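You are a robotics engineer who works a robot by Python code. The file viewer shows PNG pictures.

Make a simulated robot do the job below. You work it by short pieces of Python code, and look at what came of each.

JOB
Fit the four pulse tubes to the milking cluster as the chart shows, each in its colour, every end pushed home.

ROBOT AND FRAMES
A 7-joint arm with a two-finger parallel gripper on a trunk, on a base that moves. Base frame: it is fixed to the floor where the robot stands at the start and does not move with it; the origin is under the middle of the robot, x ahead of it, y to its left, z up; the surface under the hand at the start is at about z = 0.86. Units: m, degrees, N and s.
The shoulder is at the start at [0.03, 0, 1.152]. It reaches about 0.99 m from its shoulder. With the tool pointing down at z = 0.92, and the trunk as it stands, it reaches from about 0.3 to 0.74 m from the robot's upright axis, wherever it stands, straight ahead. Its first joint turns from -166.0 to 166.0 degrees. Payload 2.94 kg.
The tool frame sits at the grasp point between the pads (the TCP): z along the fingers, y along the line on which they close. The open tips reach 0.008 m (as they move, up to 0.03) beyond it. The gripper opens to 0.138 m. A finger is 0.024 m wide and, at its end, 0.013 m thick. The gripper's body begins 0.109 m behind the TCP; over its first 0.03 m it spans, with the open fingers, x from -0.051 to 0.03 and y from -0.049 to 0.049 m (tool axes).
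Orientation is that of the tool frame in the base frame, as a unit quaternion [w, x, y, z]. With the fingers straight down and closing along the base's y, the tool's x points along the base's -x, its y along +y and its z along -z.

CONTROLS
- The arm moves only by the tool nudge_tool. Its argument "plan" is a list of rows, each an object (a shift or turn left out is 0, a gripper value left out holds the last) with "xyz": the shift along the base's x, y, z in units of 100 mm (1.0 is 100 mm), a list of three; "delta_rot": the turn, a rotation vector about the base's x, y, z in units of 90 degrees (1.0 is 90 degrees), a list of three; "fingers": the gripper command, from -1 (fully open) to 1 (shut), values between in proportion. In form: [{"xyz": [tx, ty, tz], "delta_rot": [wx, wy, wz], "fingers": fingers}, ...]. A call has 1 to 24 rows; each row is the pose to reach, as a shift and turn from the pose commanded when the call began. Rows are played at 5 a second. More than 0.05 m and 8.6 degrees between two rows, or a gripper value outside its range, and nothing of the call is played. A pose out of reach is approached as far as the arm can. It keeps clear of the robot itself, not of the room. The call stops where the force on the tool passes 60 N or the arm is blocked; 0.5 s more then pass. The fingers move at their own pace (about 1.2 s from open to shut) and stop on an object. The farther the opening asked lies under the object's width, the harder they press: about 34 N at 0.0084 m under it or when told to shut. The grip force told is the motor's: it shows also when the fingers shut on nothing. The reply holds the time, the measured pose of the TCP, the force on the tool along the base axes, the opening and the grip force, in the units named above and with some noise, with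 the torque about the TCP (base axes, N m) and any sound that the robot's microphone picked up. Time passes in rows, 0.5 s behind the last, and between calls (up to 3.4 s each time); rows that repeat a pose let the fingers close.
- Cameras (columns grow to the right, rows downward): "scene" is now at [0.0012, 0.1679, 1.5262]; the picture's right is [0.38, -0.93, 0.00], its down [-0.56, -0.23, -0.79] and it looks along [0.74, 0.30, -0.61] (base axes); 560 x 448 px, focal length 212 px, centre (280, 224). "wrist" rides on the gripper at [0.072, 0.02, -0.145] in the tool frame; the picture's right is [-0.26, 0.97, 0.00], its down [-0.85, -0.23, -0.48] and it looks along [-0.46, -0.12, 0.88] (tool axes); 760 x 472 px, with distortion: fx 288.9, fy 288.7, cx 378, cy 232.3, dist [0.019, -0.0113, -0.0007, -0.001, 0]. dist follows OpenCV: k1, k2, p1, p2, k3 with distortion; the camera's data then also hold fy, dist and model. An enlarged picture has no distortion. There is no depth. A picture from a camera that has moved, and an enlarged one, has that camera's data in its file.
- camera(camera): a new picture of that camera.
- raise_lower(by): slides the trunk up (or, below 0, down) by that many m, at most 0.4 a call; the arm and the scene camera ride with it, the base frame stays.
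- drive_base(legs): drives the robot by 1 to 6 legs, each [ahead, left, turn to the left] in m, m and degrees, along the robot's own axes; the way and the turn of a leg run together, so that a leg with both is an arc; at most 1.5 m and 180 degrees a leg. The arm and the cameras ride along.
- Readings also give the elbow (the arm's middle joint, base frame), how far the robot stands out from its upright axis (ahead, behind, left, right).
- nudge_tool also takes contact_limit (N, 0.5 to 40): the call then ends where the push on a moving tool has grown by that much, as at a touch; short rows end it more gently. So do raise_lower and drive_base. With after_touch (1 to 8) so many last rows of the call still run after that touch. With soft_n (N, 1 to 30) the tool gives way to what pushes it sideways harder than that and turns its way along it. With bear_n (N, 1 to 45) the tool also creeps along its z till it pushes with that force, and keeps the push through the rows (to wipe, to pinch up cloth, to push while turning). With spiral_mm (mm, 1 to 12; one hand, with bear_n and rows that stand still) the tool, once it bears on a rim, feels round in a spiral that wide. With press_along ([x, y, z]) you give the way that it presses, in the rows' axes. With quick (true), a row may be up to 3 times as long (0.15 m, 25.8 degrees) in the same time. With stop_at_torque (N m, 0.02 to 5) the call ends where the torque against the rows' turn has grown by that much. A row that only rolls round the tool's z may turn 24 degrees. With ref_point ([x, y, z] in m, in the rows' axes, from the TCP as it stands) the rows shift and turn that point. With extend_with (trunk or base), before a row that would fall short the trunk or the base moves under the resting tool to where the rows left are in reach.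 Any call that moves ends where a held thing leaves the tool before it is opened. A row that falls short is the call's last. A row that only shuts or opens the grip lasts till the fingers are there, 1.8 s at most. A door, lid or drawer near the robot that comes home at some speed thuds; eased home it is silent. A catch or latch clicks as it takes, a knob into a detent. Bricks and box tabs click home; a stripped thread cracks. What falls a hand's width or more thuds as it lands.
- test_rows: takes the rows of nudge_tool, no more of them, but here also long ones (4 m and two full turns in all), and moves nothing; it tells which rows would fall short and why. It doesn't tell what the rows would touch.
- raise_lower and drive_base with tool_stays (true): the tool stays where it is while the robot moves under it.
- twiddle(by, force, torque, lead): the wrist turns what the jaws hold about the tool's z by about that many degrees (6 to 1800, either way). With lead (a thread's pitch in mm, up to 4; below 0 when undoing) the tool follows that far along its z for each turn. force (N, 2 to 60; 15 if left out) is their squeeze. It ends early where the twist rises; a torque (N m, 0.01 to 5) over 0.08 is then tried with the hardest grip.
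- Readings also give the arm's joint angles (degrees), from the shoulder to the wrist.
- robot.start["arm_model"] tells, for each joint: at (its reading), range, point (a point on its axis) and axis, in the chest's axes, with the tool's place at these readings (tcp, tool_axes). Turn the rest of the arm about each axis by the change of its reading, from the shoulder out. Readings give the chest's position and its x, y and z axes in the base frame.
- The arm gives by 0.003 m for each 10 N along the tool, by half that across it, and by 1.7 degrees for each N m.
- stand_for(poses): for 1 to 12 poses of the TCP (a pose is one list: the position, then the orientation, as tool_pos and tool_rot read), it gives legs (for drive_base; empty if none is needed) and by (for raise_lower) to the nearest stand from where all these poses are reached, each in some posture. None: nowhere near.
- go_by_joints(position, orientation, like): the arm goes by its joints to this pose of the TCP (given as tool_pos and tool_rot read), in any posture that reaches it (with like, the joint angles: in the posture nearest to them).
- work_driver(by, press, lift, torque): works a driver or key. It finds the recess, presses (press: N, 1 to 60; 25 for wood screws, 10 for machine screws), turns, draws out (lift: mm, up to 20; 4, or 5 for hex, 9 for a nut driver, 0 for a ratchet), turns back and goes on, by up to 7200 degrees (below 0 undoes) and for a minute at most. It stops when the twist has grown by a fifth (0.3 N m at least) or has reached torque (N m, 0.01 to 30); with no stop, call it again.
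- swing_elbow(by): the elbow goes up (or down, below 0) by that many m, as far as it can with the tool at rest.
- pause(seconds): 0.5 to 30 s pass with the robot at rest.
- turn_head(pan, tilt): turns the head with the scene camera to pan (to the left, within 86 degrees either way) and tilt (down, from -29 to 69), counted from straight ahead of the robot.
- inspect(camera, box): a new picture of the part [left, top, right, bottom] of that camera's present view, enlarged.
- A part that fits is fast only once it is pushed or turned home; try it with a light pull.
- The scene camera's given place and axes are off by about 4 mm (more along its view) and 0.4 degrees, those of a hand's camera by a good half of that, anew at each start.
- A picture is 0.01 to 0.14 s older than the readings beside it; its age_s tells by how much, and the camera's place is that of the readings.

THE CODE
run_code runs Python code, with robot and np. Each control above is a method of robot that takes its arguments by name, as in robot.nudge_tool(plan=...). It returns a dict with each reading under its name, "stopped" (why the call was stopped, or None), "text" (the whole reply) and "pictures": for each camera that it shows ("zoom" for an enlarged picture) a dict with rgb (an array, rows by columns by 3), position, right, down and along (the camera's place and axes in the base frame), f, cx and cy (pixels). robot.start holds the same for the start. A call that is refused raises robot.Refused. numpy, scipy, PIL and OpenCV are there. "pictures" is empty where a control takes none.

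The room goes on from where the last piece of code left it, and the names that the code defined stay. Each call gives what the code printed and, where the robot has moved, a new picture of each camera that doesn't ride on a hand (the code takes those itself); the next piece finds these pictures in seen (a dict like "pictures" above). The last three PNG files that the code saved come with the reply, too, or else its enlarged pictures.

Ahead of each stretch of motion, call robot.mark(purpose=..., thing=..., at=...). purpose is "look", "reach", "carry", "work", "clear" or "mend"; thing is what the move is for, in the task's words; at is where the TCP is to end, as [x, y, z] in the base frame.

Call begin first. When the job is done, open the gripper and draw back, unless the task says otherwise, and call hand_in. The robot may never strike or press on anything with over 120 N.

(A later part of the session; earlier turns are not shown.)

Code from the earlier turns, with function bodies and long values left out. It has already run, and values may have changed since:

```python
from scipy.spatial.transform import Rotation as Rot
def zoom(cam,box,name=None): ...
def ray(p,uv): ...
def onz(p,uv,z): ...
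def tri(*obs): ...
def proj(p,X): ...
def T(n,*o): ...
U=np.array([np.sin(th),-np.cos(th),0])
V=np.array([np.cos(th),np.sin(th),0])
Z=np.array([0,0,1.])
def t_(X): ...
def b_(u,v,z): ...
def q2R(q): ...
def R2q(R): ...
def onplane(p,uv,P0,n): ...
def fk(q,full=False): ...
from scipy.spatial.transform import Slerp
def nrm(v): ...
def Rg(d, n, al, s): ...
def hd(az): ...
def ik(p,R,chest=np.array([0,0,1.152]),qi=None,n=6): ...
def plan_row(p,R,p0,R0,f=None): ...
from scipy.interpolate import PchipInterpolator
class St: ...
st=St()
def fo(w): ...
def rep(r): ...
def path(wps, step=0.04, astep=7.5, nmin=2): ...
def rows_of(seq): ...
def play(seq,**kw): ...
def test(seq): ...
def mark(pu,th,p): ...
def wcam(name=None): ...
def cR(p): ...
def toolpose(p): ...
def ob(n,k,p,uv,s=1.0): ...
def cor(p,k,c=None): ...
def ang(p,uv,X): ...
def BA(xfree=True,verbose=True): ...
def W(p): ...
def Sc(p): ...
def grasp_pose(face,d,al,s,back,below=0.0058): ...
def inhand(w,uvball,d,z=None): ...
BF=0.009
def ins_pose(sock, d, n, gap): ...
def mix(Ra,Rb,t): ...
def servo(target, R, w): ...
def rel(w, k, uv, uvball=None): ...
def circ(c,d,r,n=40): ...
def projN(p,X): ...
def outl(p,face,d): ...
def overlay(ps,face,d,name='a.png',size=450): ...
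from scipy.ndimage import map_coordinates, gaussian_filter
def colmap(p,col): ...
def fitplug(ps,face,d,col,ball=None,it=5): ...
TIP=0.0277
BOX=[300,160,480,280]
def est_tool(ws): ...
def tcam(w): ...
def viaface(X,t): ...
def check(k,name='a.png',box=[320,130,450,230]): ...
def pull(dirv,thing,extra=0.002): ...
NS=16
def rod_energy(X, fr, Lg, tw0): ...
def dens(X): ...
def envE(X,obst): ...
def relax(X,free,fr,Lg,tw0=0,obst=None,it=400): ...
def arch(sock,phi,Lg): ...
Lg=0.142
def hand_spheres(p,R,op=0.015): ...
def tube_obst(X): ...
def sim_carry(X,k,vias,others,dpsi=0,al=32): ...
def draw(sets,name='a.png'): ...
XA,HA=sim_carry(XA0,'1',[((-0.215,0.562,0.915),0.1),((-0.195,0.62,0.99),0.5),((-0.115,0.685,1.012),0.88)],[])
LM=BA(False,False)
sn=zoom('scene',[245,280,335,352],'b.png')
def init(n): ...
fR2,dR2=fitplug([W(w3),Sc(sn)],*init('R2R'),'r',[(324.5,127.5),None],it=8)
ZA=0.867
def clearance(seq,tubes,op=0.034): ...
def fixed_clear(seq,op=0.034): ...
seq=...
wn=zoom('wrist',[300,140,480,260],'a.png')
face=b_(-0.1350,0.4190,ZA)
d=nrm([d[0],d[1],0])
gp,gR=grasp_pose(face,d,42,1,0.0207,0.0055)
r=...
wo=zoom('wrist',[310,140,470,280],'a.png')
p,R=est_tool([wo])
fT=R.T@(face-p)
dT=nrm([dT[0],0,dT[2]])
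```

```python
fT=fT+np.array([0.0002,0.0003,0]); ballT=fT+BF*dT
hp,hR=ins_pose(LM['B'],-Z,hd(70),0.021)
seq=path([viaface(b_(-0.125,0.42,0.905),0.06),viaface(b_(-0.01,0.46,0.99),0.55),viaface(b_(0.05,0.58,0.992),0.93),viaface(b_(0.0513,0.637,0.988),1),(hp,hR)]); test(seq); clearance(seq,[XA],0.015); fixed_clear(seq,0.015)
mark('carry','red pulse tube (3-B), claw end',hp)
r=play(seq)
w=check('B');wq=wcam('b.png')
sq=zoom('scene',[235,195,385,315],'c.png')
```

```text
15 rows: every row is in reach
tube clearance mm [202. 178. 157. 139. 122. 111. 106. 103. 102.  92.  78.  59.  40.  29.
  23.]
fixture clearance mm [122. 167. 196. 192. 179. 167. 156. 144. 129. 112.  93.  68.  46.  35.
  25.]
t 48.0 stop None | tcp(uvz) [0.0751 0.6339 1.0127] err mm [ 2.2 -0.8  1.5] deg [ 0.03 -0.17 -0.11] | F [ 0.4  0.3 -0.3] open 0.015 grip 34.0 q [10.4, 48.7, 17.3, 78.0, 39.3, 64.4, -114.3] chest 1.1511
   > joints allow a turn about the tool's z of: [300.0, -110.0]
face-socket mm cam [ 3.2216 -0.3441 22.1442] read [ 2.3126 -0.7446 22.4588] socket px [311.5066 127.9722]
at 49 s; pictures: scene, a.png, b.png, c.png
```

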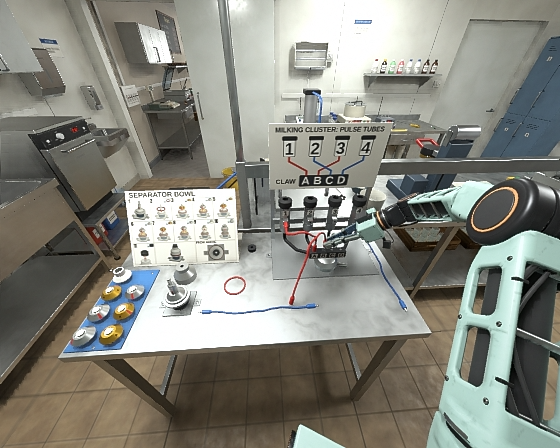

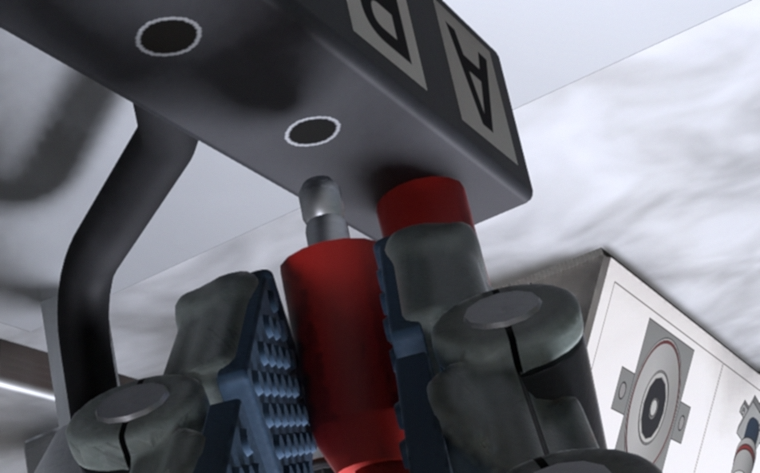

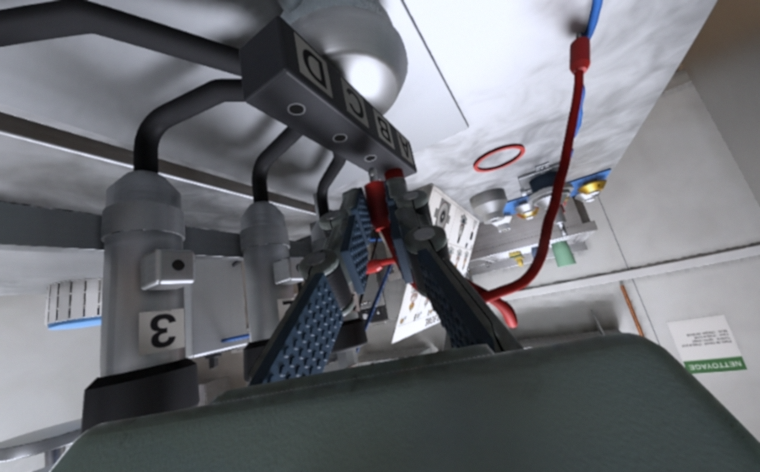

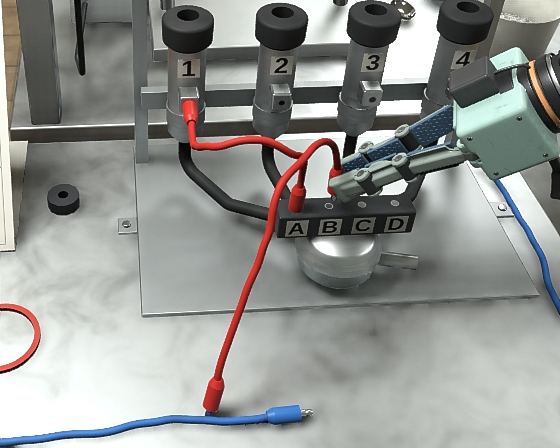

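```python
e=rel(w,'B',(312.5,131),(320.5,198))
def insert(k,dirv,e,thing,over=0.0045,keep=0.5):
    trk=est_tool([w])[0]-st.p
    ee=e-(1-keep)*trk; gap=-(e-trk)@dirv; c=-(ee-(ee@dirv)*dirv); print('corr mm',t_(c)*1000,'gap',gap)
    free=max(gap-0.0145,0.002); n1=max(2,int(np.ceil(free/0.0035)))
    ss=list(np.linspace(0,free,n1+1)[1:])+list(np.linspace(free,gap+over,9)[1:])
    seq=[(st.p+c*min(1,s/free*1.3)+s*dirv,st.R,1.0) for s in ss]
    mark('work',thing,seq[-1][0]); return play(seq,contact_limit=16)
r=insert('B',-Z,e,'red pulse tube (3-B), push home in B')
w=check('B')
```

```text
face-socket mm [ 3.5037 -0.7306 21.3277]
corr mm [-2.6064  0.5364 -0.    ] gap 0.02043223960199081
t 51.3 stop None | tcp(uvz) [0.0725 0.6364 0.9932] err mm [2.3 1.2 6.9] deg [0.39 0.43 0.11] | F [ 1.4 -3.3  9. ] open 0.015 grip 33.8 q [10.5, 51.0, 17.8, 78.1, 39.6, 62.8, -116.1] chest 1.1517
   > joints allow a turn about the tool's z of: [300.0, -110.0]
   > heard: snap
face-socket mm cam [-1.607  -0.1439  1.9175] read [-0.5659  1.9217  3.2177] socket px [322.3393 244.7386]
at 51 s; pictures: scene, a.png
```

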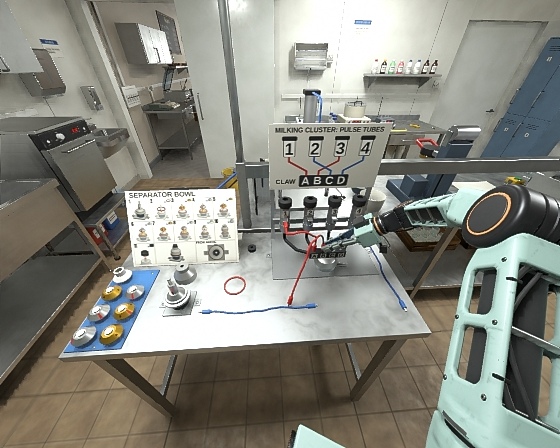

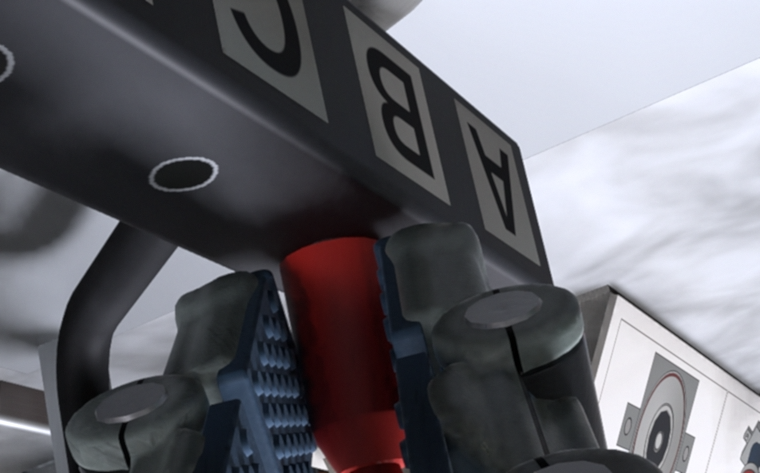

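```python
e=rel(w,'C',(184,174))
w=check('B'); e=rel(w,'C',(184,174))
sq=zoom('scene',[290,225,350,273],'c.png')
```

```text
face-socket mm [-34.8202   0.3721   1.0873]
face-socket mm cam [-1.607  -0.1439  1.9175] read [-0.5659  1.9217  3.2177] socket px [322.3393 244.7386]
face-socket mm [-34.8202   0.3721   1.0873]
at 51 s; pictures: a.png, c.png
```

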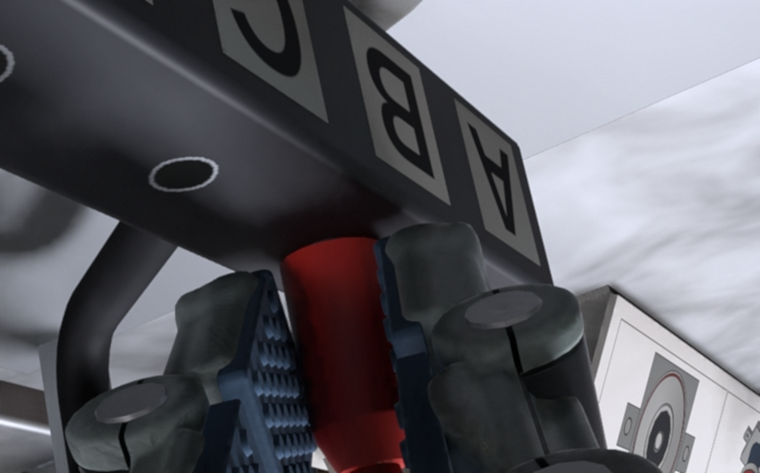

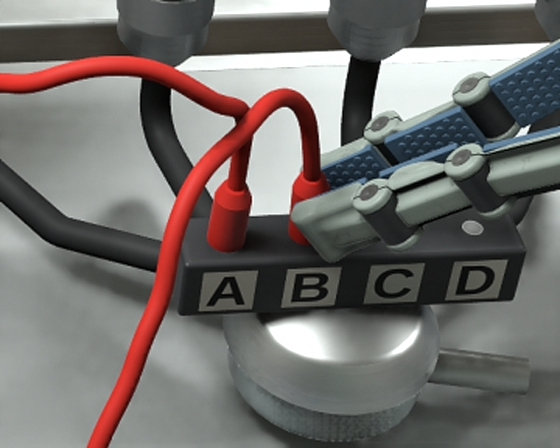

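```python
tgt=st.p+b_(0.0005,-0.0008,-0.0025)
mark('work','red pulse tube (3-B), press home in B',tgt)
r=play(path([(tgt,st.R)],step=0.002),contact_limit=10)
w=check('B')
F2,mv=pull(-Z,'red pulse tube (3-B), light pull at B',0.004)
w=check('B','b.png')
```

```text
t 52.1 stop None | tcp(uvz) [0.0715 0.6357 0.9904] err mm [0.8 1.3 6.6] deg [0.57 0.66 0.08] | F [ 0.6 -1.6 12. ] open 0.015 grip 34.1 q [10.7, 51.1, 18.0, 78.3, 39.8, 62.6, -116.5] chest 1.1517
   > joints allow a turn about the tool's z of: [300.0, -110.0]
face-socket mm cam [-2.7624  0.9345  0.5939] read [-1.6605  1.3102  0.5138] socket px [326.5251 248.7295]
t 53.0 stop None | tcp(uvz) [0.0714 0.6357 0.9907] err mm [ 0.7  1.3 -2.3] deg [ 0.27 -0.08 -0.1 ] | F [-0.2  2.5 -2.1] open 0.015 grip 33.7 q [10.6, 50.5, 17.9, 78.8, 39.5, 62.2, -116.2] chest 1.1522
   > joints allow a turn about the tool's z of: [300.0, -110.0]
pull N 2.1 moved mm 0.3
face-socket mm cam [-2.0823  1.6788  1.6396] read [-1.421   1.297   0.5619] socket px [332.0104 240.9321]
at 53 s; pictures: scene, a.png, b.png
```

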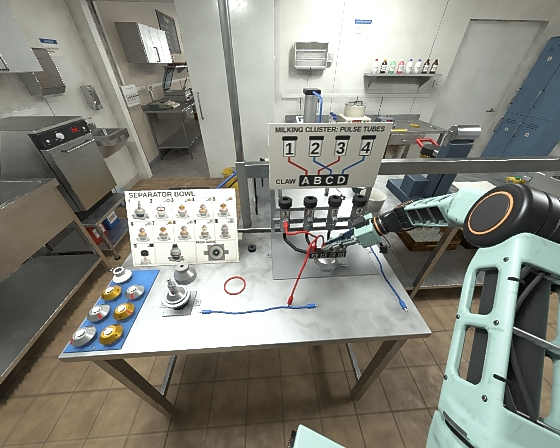

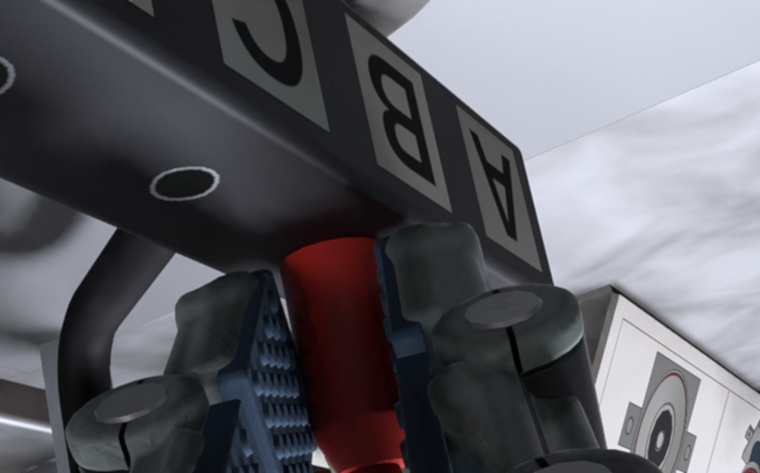

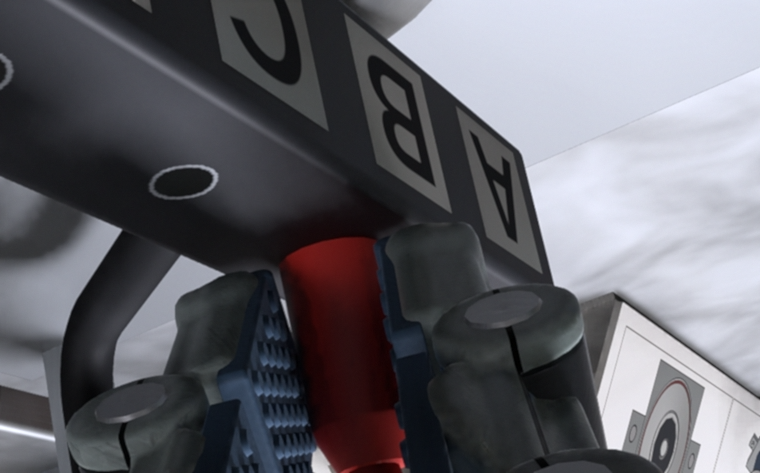

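```python
rel(w,'C',(184,182))
mark('clear','red pulse tube (3-B), claw end',st.p)
r=play([(st.p,st.R,fo(0.027))])
wh0=wcam('c.png')
wh=zoom('wrist',[500,20,650,120],'a.png')
sh=zoom('scene',[262,262,332,318],'b.png')
```

```text
face-socket mm [-35.4332   0.681   -0.4957]
t 53.9 stop None | tcp(uvz) [0.071  0.6329 0.9926] err mm [ 0.2 -1.5 -0.4] deg [ 0.27 -0.08 -0.1 ] | F [-0.3  0.7 -0.7] open 0.0268 grip 0.1 q [10.6, 50.3, 17.9, 79.0, 39.5, 62.3, -116.0] chest 1.1524
   > mean force: [0.52, 0.18, -0.26]
   > joints allow a turn about the tool's z of: [300.0, -110.0]
at 54 s; pictures: scene, c.png, a.png, b.png
```

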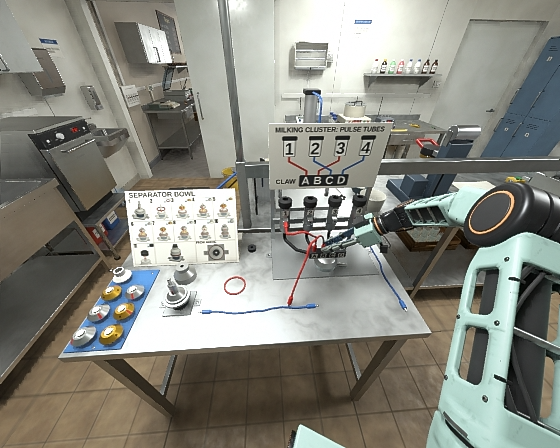

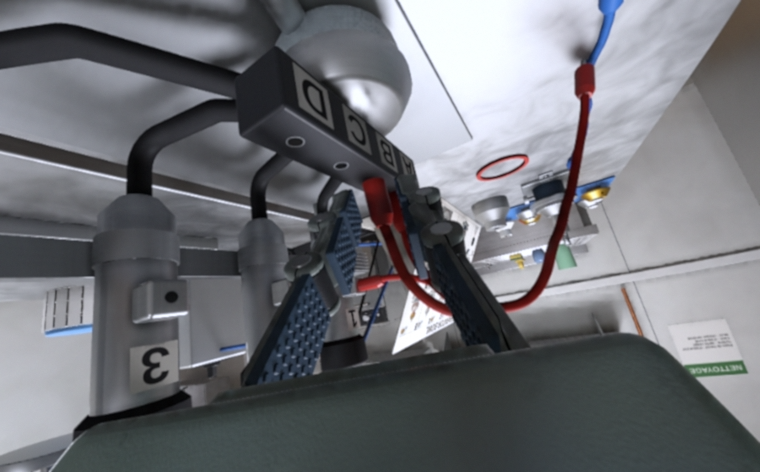

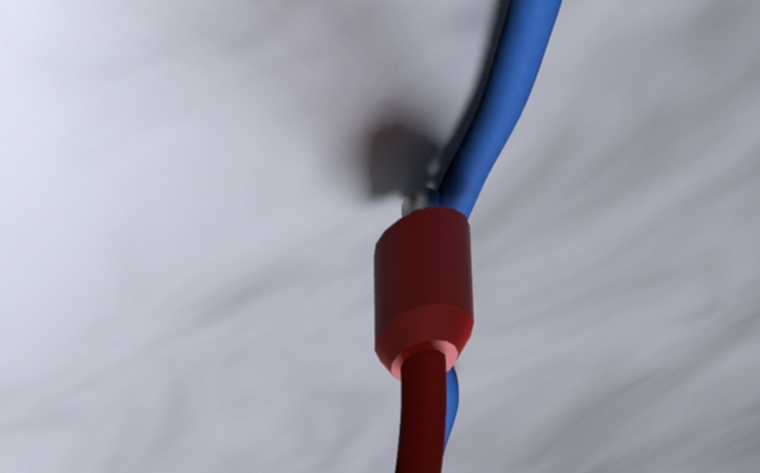

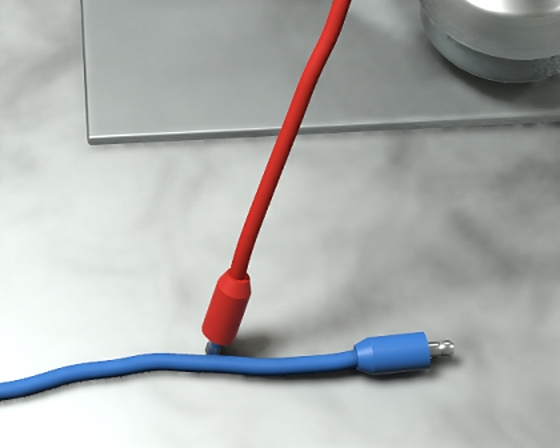

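```python
Bl,e1=tri((W(wh),(421,205)),(Sc(sh),(214,348)));Bk,e2=tri((W(wh),(424,365)),(Sc(sh),(237,278)))
d=nrm(Bl-Bk); print(t_(Bl),t_(Bk),e1,e2,t_(d))
face,d=fitplug([W(wh),Sc(sh)],Bl-BF*d,d,'r',[(421,205),(214,348)])
overlay([W(wh),Sc(sh)],face,d,'b.png',300)
def gpose(face,d,al,s,back,below,dpsi=0):
    n=Rot.from_rotvec(-d*np.radians(dpsi)).apply(nrm(-Z+(Z@d)*d)); R=Rg(d,n,al,s)
    return face-back*d+below*n-R@np.array([-s*0.012,0,TIP]),R
for dpsi in (0,-30,-60,-150,-180):
    gp,gR=gpose(face,d,32,-1,0.0232,0.008,dpsi); print(dpsi,t_(gR[:,2]),t_(gR[:,1]),ik(gp,gR,n=3))
fTs=fT.copy(); fT=np.array([-0.0114,0,0.034])
XB0=arch(t_(LM['B']),50,Lg)
XB1,HB1=sim_carry(XB0,'3',[(XB0[-1]+[0,0,0.06],0.1),((-0.02,0.50,1.06),0.5),((0.10,0.61,1.07),0.8),((0.117,0.70,1.02),0.93)],[XA],0)
draw([[(XA,'red',4),(XB1,'orange',4)]+[(H,'gray',1) for H in HB1[::12]]])
```

```text
[-0.0913  0.4799  0.8645] [-0.082   0.4908  0.8997] [0.0007, 0.0007] [0.0015, 0.0015] [-0.2434 -0.2871 -0.9265]
face [-0.0899  0.4822  0.8721] d [-0.2731 -0.301  -0.9137] n [84, 87] rms 0.89 off [ 0.1  0.9  0.1 -0.1 -0.8 -0.1]
0 [ 0.3759  0.4143 -0.8289] [ 0.7405 -0.672  -0.    ] (array([-62.,  33.,  -5., 123., -67.,  33., -45.]), 0.0)
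-30 [ 0.6202  0.0525 -0.7827] [ 0.3343 -0.9203  0.2032] (array([-65.,  47., -10.,  96., -30.,  61., -62.]), 0.0)
-60 [ 0.6595 -0.3661 -0.6565] [-0.1615 -0.922   0.352 ] (array([-65.,  69., -26.,  62.,  -5.,  92., -66.]), 0.0)
-150 [-0.2817 -0.9414 -0.1856] [-0.9483  0.2437  0.2032] (array([-13.,  85.,  33.,  46.,   0., 115.,  22.]), 8.51)
-180 [-0.6654 -0.7333 -0.1395] [-0.7405  0.672   0.    ] (array([ -1.,  96.,  51.,  39.,   0., 115.,  52.]), 2.53)
3 twist 40.61148896721797
at 54 s; pictures: b.png, a.png
```

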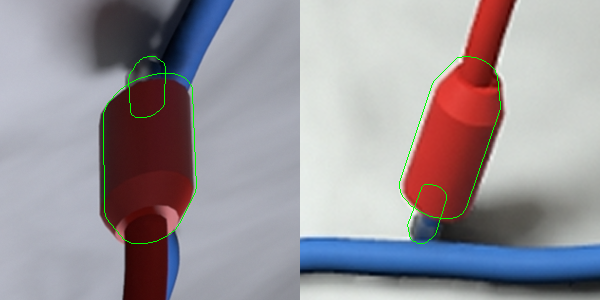

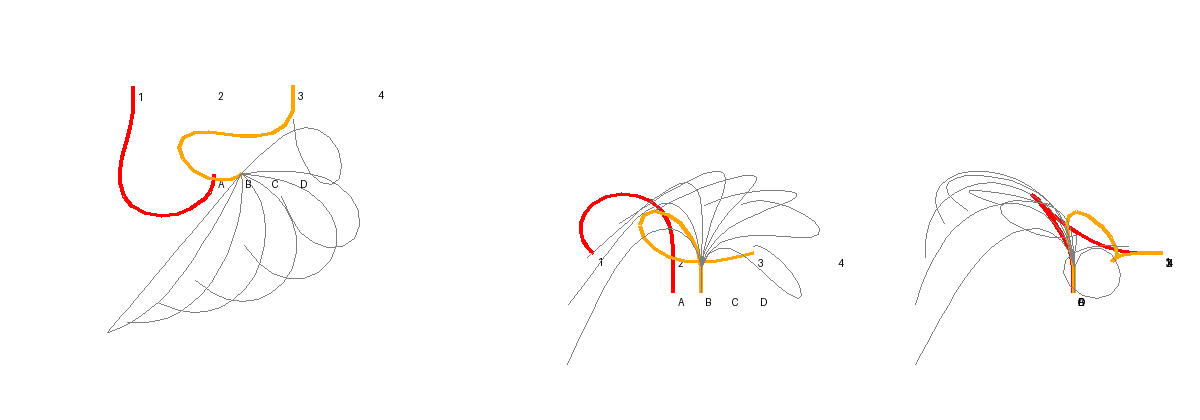

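```python
sets=[]
for vias in ([(XB0[-1]+[0,0,0.06],0.1),((-0.06,0.51,1.09),0.45),((-0.02,0.61,1.125),0.68),((0.05,0.69,1.08),0.85),((0.11,0.72,1.025),0.95)],
             [(XB0[-1]+[0,0,0.06],0.1),((-0.03,0.51,1.08),0.45),((0.04,0.61,1.11),0.68),((0.08,0.69,1.07),0.85),((0.113,0.72,1.025),0.95)]):
    XB1,HB1=sim_carry(XB0,'3',vias,[XA],-20); sets.append([(XA,'red',4),(XB1,'orange',4)]+[(H,'gray',1) for H in HB1[::8]])
draw(sets)
gp,gR=gpose(face,d,32,-1,0.0232,0.008,-20)
pre=gp-0.04*gR[:,2]
p1=st.p-0.04*st.R[:,2]+0.005*Z
seq=path([(p1,st.R),(b_(0.095,0.55,1.045),mix(st.R,gR,0.2),fo(0.038)),(b_(0.0,0.445,1.02),mix(st.R,gR,0.62)),(gp-0.075*gR[:,2]-0.012*V+0.012*U,mix(st.R,gR,0.95)),(pre,gR)]); test(seq); clearance(seq,[XA,XB0]); fixed_clear(seq)
```

```text
3 twist -210.2858280837963
3 twist -210.28559748402324
16 rows: every row is in reach
tube clearance mm [16. 33. 37. 51. 63. 71. 74. 72. 65. 54. 35. 20. 23. 33. 22.  4.]
fixture clearance mm [ 23.  44.  55.  72.  87. 104. 121. 132. 139. 142. 146. 157. 173. 184.
 177. 166.]
at 54 s; pictures: scene, a.png
```

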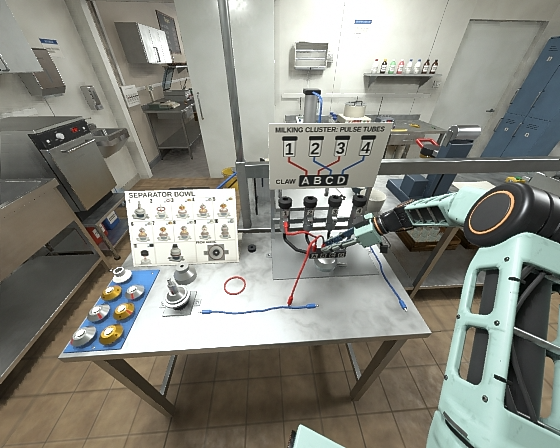

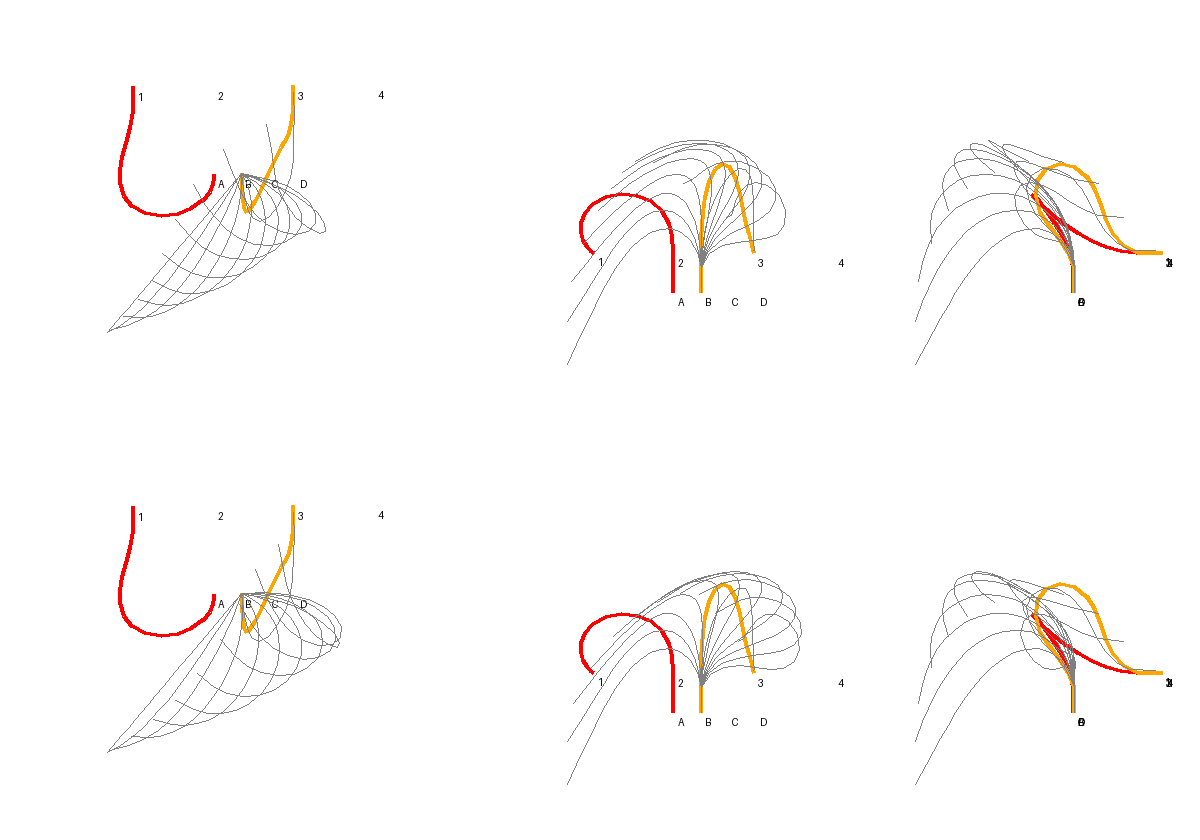

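```python
envE0=envE
_s=np.r_[np.arange(NS+3),np.arange(NS+2)+2/3,np.arange(NS+2)+1/3]; _far=(_s[:,None]-_s[None,:])>2
def envE(X,obst):
    e=envE0(X,obst); D=dens(X)
    i,j=np.nonzero((np.linalg.norm(D[0][:,None]-D[0][None],axis=2)<0.012)&_far)
    if len(i): e=e+6e5*(np.clip(0.010-np.linalg.norm(D[:,i]-D[:,j],axis=2),0,None)**2).sum(1)
    return e
def sim_poses(X,poses,others,fT_,dT_,n=150):
    # poses: list of (face uvz, R); first is the grasp
    m0=nrm(np.cross(X[1]-X[0],[0.3,0.5,0.8])); R0=poses[0][1]
    tw=rod_energy(X[None],(m0,t_(R0[:,1])),Lg,0)[1][0]; m0=Rot.from_rotvec(nrm(X[1]-X[0])*tw).apply(m0); tw=0
    Fs=np.array([p[0] for p in poses],float); ts=np.r_[0,np.cumsum(np.linalg.norm(np.diff(Fs,axis=0),axis=1)+0.02)]; fp=PchipInterpolator(ts,Fs); fr=Slerp(ts,Rot.from_matrix([p[1] for p in poses]))
    ob_=np.vstack([tube_obst(o) for o in others]); H=[X]
    for t in np.linspace(0,ts[-1],n)[1:]:
        R=fr(min(t,ts[-1])).as_matrix(); F=fp(t); X=X.copy(); sh_=F-0.031*t_(R@dT_)-X[-2]
        X[1:-1]+=np.linspace(0,1,NS+1)[:,None]**2*sh_; X[-1]=F
        X,tw=relax(X,range(2,NS+1),(m0,t_(R[:,1])),Lg,tw,np.vstack([ob_,hand_spheres(b_(*F)-R@fT_,R)]),it=60); H.append(X)
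    X2=X
    for _ in range(15): X2,tw=relax(X2,range(2,NS+1),(m0,t_(R[:,1])),Lg,tw,ob_,it=50)
    print('twist',np.degrees(tw)); return X2,H
dTm=nrm([-np.cos(np.radians(32)),0,np.sin(np.radians(32))]); fTm=np.array([-0.0114,0,0.034])
def Rc(yaw,dip): # plug heading yaw (deg, left of V), dipping by dip
    d_=hd(yaw)*np.cos(np.radians(dip))-Z*np.sin(np.radians(dip)); return Rg(d_,-Z,32,-1)
d_=nrm(b_(*(XB0[-1]-XB0[-2]))); R0=gpose(b_(*XB0[-1]),d_,32,-1,0.02,0.008,-10)[1]
PA=[(XB0[-1],R0),(XB0[-1]+[-0.01,0.01,0.07],Rc(115,50)),((-0.10,0.51,1.08),Rc(60,20)),((-0.06,0.62,1.125),Rc(5,5)),((0.04,0.70,1.07),Rc(-20,0)),((0.11,0.722,1.022),Rc(-5,0)),(t_(LM['3']),Rc(0,0))]
PB=[(XB0[-1],R0),(XB0[-1]+[-0.01,0.01,0.07],Rc(115,50)),((-0.10,0.51,1.08),Rc(65,20)),((-0.06,0.62,1.125),Rc(20,5)),((0.04,0.70,1.07),Rc(0,0)),((0.11,0.722,1.022),Rc(0,0)),(t_(LM['3']),Rc(0,0))]
sets=[]
for PP in (PA,PB):
    XB1,HB1=sim_poses(XB0,PP,[XA],fTm,dTm); sets.append([(XA,'red',4),(XB1,'orange',4)]+[(H,'gray',1) for H in HB1[::12]])
draw(sets)
```

```text
twist -218.41835425726865
twist -218.85864755706683
at 54 s; pictures: a.png
```

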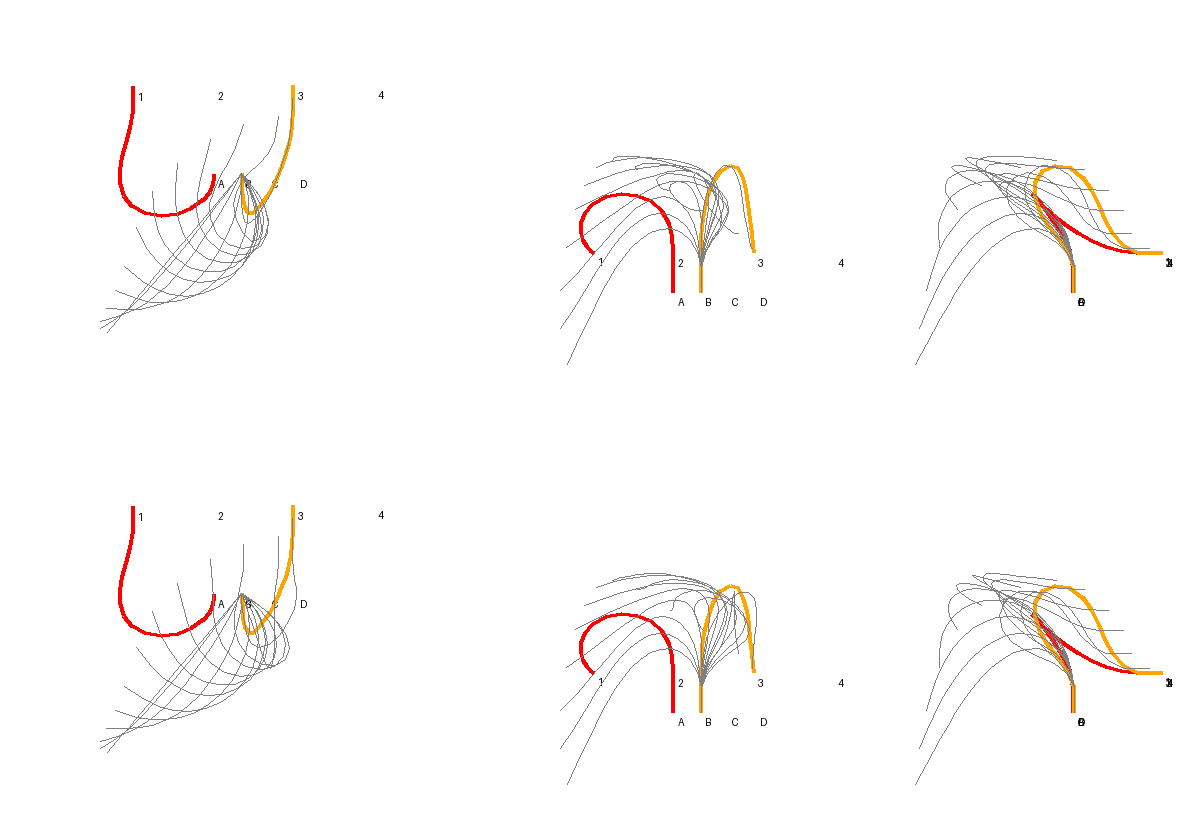

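```python
gp,gR=gpose(face,d,32,-1,0.0232,0.008,-10)
pre=gp-0.04*gR[:,2]
p1=st.p-0.04*st.R[:,2]+0.005*Z
seq=path([(p1,st.R),(b_(0.095,0.55,1.045),mix(st.R,gR,0.2),fo(0.038)),(b_(0.0,0.445,1.02),mix(st.R,gR,0.62)),(gp-0.075*gR[:,2]-0.012*V+0.012*U,mix(st.R,gR,0.95)),(pre,gR)]); test(seq)
mark('reach','red pulse tube (3-B), cup end',gp)
r=play(seq)
wi=zoom('wrist',[290,140,490,280],'a.png')
si=zoom('scene',[262,262,332,318])
f2,d2=fitplug([W(wh),Sc(sh),W(wi)],face,d,'r',[(421,205),(214,348),None])
overlay([W(wh),Sc(si),W(wi)],f2,d2,'b.png',size=300)
```

```text
16 rows: every row is in reach
t 57.6 stop None | tcp(uvz) [-0.1186  0.4647  0.9395] err mm [-1.1 -1.5  0.4] deg [-0.19  0.16  0.16] | F [ 0.5  0.2 -0.4] open 0.0369 grip 0.0 q [-51.4, 32.7, 12.2, 114.7, -55.9, 52.3, -50.3] chest 1.1524
   > joints allow a turn about the tool's z of: [280.0, -130.0]
face [-0.0908  0.4825  0.8719] d [-0.2722 -0.2991 -0.9146] n [89, 74, 81] rms 0.8 off [-0.1  0.3  0.1  0.2 -1.6  0.  -0.1  0.2 -0.1]
at 58 s; pictures: scene, a.png, b.png
```

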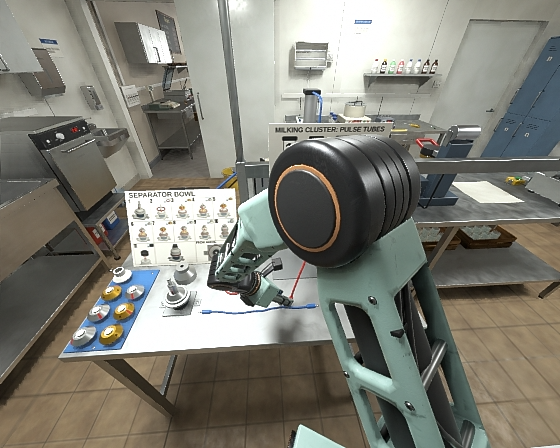

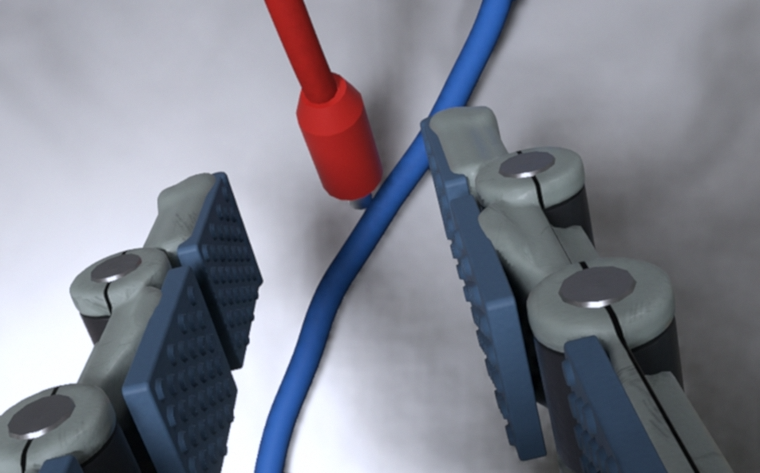

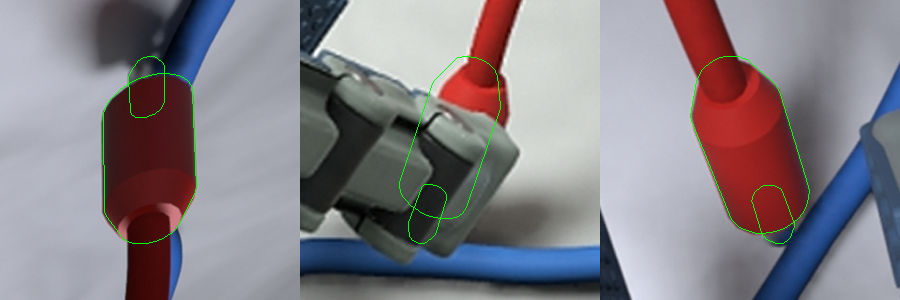

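```python
wi2=zoom('wrist',[290,140,490,280])
si2=zoom('scene',[262,262,332,318],'a.png')
print(sh['position'],si['position'],si2['position'],sh['along'],si['along'],si2['along'])
f2,d2=fitplug([W(wh),Sc(sh),W(wi2)],face,d,'r',[(421,205),(214,348),None])
overlay([Sc(sh),Sc(si2),W(wi2)],f2,d2,'b.png',size=300)
```

```text
[0.0012 0.1679 1.5261] [0.0011 0.1676 1.5261] [0.0011 0.1676 1.5261] [ 0.7352  0.2977 -0.609 ] [ 0.7353  0.2978 -0.6088] [ 0.7353  0.2978 -0.6088]
face [-0.0908  0.4825  0.8718] d [-0.2728 -0.299  -0.9145] n [89, 74, 81] rms 0.79 off [-0.1  0.3  0.1  0.2 -1.6  0.  -0.   0.2 -0.1]
at 58 s; pictures: a.png, b.png
```

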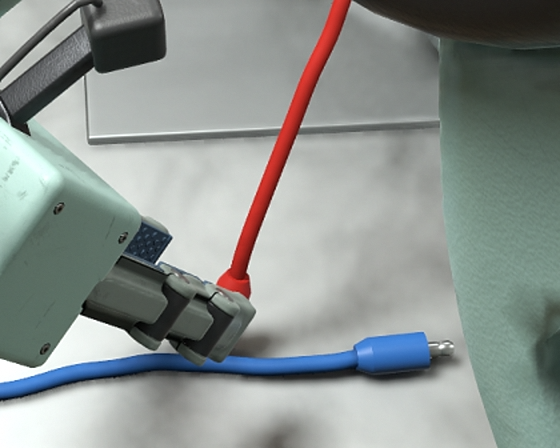

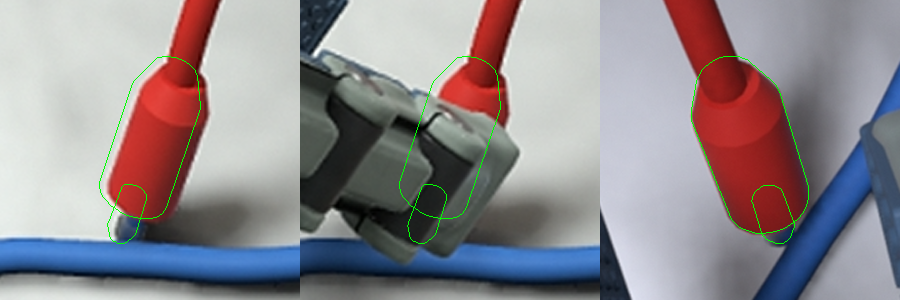

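```python
face,d=f2,d2
gp,gR=gpose(face,d,32,-1,0.0232,0.008,-10)
mark('reach','red pulse tube (3-B), cup end',gp)
r=play(path([(gp,gR)],step=0.014))
wj=zoom('wrist',BOX)
p,R=est_tool([wj]); fT=R.T@(face-p); dT=R.T@d; print(fT,dT)
r=play([(st.p,st.R,1.0)])
wk=zoom('wrist',BOX,'b.png')
fT[1]=-0.0002; dT=nrm([dT[0],0,dT[2]])
overlay([tcam(wj),tcam(wk)],fT,dT,'c.png',350)
```

```text
t 58.7 stop None | tcp(uvz) [-0.0998  0.4791  0.9055] err mm [-0.5  0.3 -0.4] deg [-0.23  0.24  0.18] | F [-0.3 -1.2 -0.1] open 0.0369 grip 0.0 q [-50.5, 36.9, 9.7, 114.7, -60.2, 48.1, -47.5] chest 1.1524
   > joints allow a turn about the tool's z of: [290.0, -130.0]
[-0.0113  0.0003  0.0336] [-0.8448 -0.0005  0.5351]
t 59.4 stop None | tcp(uvz) [-0.0997  0.4791  0.9056] err mm [-0.4  0.3 -0.3] deg [-0.07  0.26  0.23] | F [ 0.1 -0.6 -0.6] open 0.015 grip 33.8 q [-50.5, 36.9, 9.8, 114.7, -60.2, 48.1, -47.5] chest 1.1524
   > mean force: [-0.02, 0.05, -0.02]
   > joints allow a turn about the tool's z of: [290.0, -130.0]
at 59 s; pictures: scene, b.png, c.png
```

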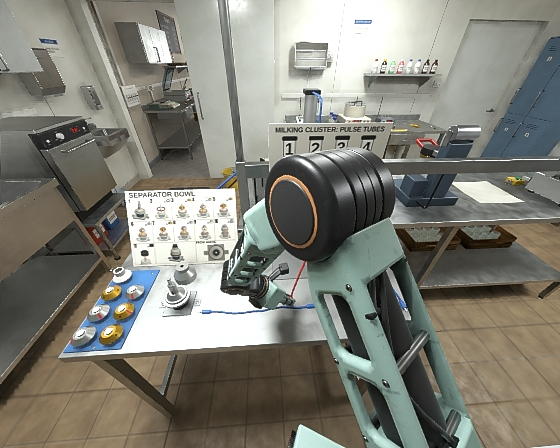

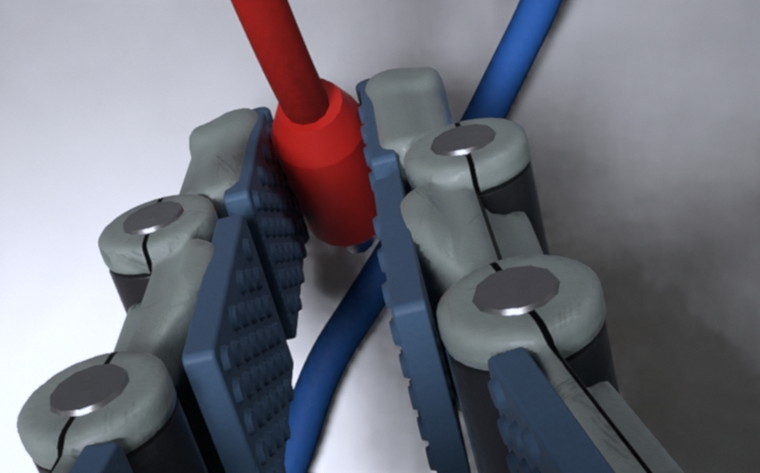

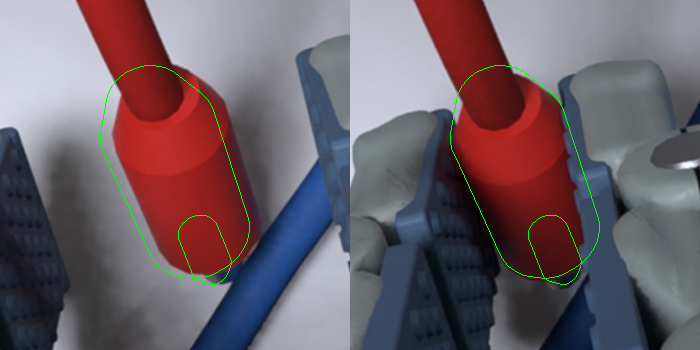

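```python
fT=np.array([-0.0117,0,0.0335]); ballT=fT+BF*dT
hp,hR=ins_pose(LM['3'],V,-Z,0.023)
def vf(X,R): return (b_(*X)-R@fT,R)
seq=path([vf((-0.10,0.475,0.94),Rc(112,52)),vf((-0.10,0.51,1.08),Rc(60,20)),vf((-0.06,0.615,1.132),Rc(5,5)),vf((0.04,0.70,1.075),Rc(-14,0)),vf((0.108,0.724,1.024),Rc(-4,0)),(hp,hR)])
test(seq); clearance(seq,[XA],0.015); fixed_clear(seq,0.015)
```

```text
26 rows: every row is in reach
tube clearance mm [117. 117. 110. 102.  93.  88.  86.  84.  79.  72.  67.  63.  58.  53.
  49.  46.  44.  42.  43.  42.  47.  54.  60.  68.  81.  84.]
fixture clearance mm [149. 151. 154. 157. 158. 160. 163. 167. 171. 176. 179. 181. 183. 184.
 184. 184. 182. 173. 159. 132. 102.  78.  62.  53.  44.  40.]
at 59 s; pictures: scene
```

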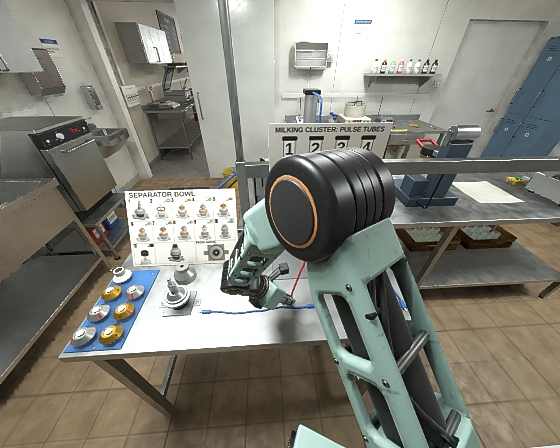

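```python
seq=path([vf((-0.10,0.475,0.94),Rc(112,52)),vf((-0.10,0.51,1.08),Rc(60,20)),vf((-0.06,0.615,1.13),Rc(6,5)),vf((0.04,0.70,1.075),Rc(-12,0)),vf((0.108,0.724,1.024),Rc(-3,0)),(hp,hR)],step=0.044,astep=8.3)
test(seq)
mark('carry','red pulse tube (3-B), cup end',hp)
r=play(seq)
w=check('3',box=BOX);wl0=wcam('b.png')
overlay([tcam(wk),tcam(w)],fT,dT,'c.png',300)
```

```text
24 rows: every row is in reach
t 64.7 stop None | tcp(uvz) [0.118  0.7049 1.033 ] err mm [0.6 2.7 1.8] deg [ 0.04  0.07 -0.25] | F [-0.7  0.9  0.5] open 0.015 grip 34.1 q [-4.6, 35.3, 13.6, 89.1, -4.0, 24.5, -8.3] chest 1.1524
   > joints allow a turn about the tool's z of: [230.0, -200.0]
face-socket mm cam [  1.364  -18.3932   1.8757] read [  0.7509 -20.2653   1.8032] socket px [375.8533 250.0166]
at 65 s; pictures: scene, a.png, b.png, c.png
```

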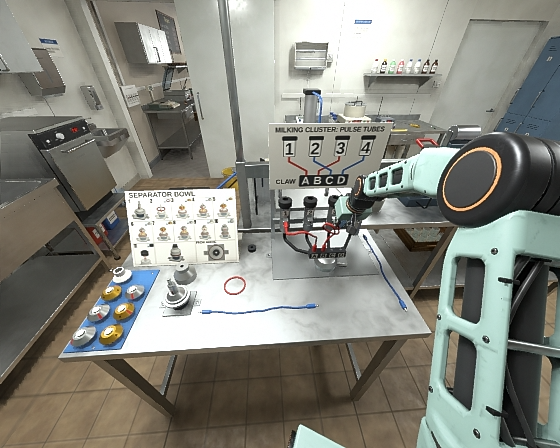

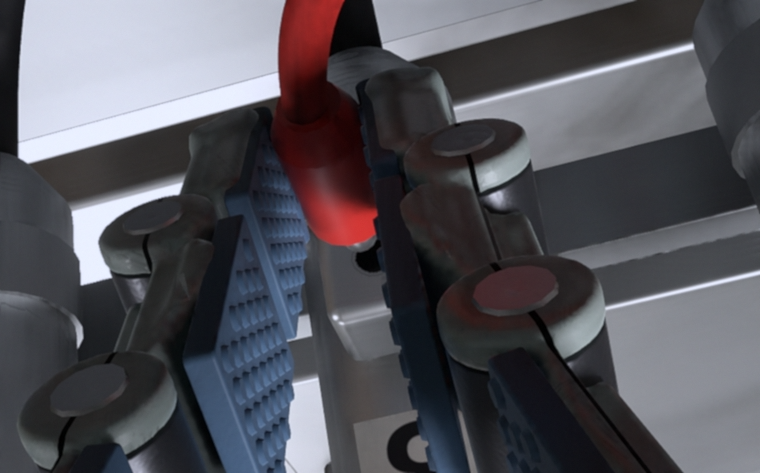

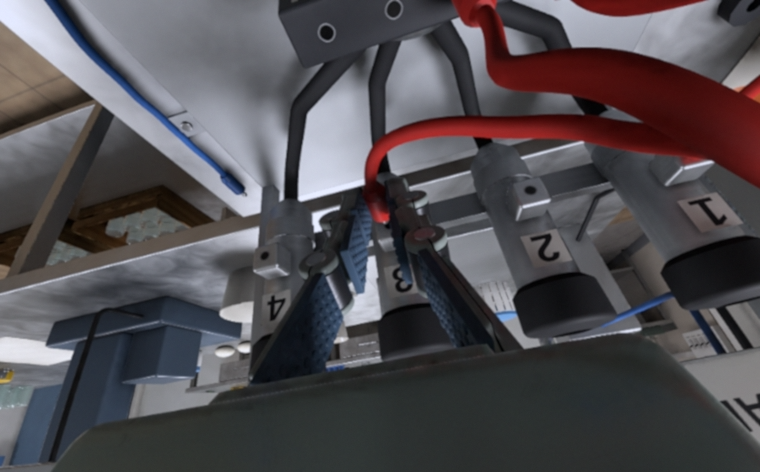

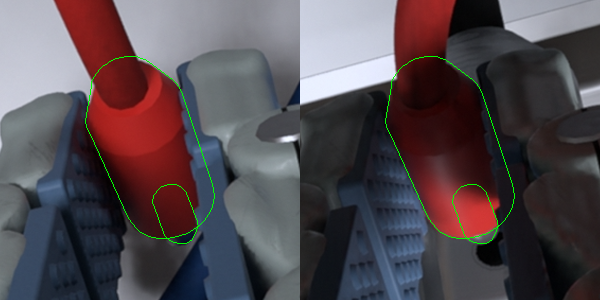

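```python
def findhole(k,w0_=None,show=False):
    w0_=w0_ or wcam(); c=proj(W(w0_),LM[k])
    if not(15<c[0]<745 and 8<c[1]<460): return None
    x0=int(np.clip(c[0]-65,0,630));y0=int(np.clip(c[1]-40,0,391)); z=zoom('wrist',[x0,y0,x0+130,y0+81])
    q=proj(W(z),LM[k]); sc=z['f']/((LM[k]-z['position'])@z['along']); g=gaussian_filter(z['rgb'].astype(float).mean(2),1.0)
    n=Z if k in 'ABCD' else V; Pi=projN(W(z),circ(LM[k],n,0.0026,36)); Po=projN(W(z),circ(LM[k],n,0.0039,36)); best=None;res=[]
    R_=int(sc*0.003)
    for dx in range(-R_,R_+1):
        for dy in range(-R_,R_+1):
            a=map_coordinates(g,[Po[:,1]+dy,Po[:,0]+dx],order=1);b=map_coordinates(g,[Pi[:,1]+dy,Pi[:,0]+dx],order=1); res.append((np.mean(np.sqrt(np.clip(a-b,0,None))),dx,dy))
    res=np.array(res); top=res[res[:,0]>res[:,0].max()*0.97]; uv=q+top[:,1:].mean(0)
    return z,uv,res[:,0].max()
def locate(keys,k,extra=[]):
    w0_=wcam(); A=np.eye(3)*0.02; b=np.zeros(3); L=[]
    for kk in keys:
        f=findhole(kk,w0_)
        if f and f[2]>3: L.append((kk,f[0],f[1],f[2]))
    L+= [(kk,z,uv,0) for kk,z,uv in extra]
    o0=W(w0_)['position']
    for kk,z,uv,s in L:
        o,d=ray(W(z),uv); M=np.eye(3)-np.outer(d,d); A+=M; b+=M@(LM[kk]-o0)
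    dx=np.linalg.solve(A,b)
    for kk,z,uv,s in L:
        o,d=ray(W(z),uv); print(' ',kk,round(s,1),'res mm',round(np.linalg.norm(np.cross(LM[kk]-o0-dx,d))*1000,2),end=';')
    p,R=toolpose(w0_); e=p+dx+R@fT-LM[k]; print('\nshift',t_(dx)*1000,'face-socket mm',t_(e)*1000,'track',t_(p+dx-st.p)*1000); return e,p+dx-st.p
e,trk=locate('24D','3',[('3',w,(372,256))])
```

```text
2 8.2 res mm 0.38;  4 8.0 res mm 0.34;  D 11.5 res mm 0.44;  3 0 res mm 0.8;
shift [-0.5277 -1.5519 -0.0178] face-socket mm [  1.1119 -19.9241   1.542 ] track [0.913  3.0487 1.5085]
at 65 s; pictures: 163_zoom.png, 164_zoom.png, 165_zoom.png
```

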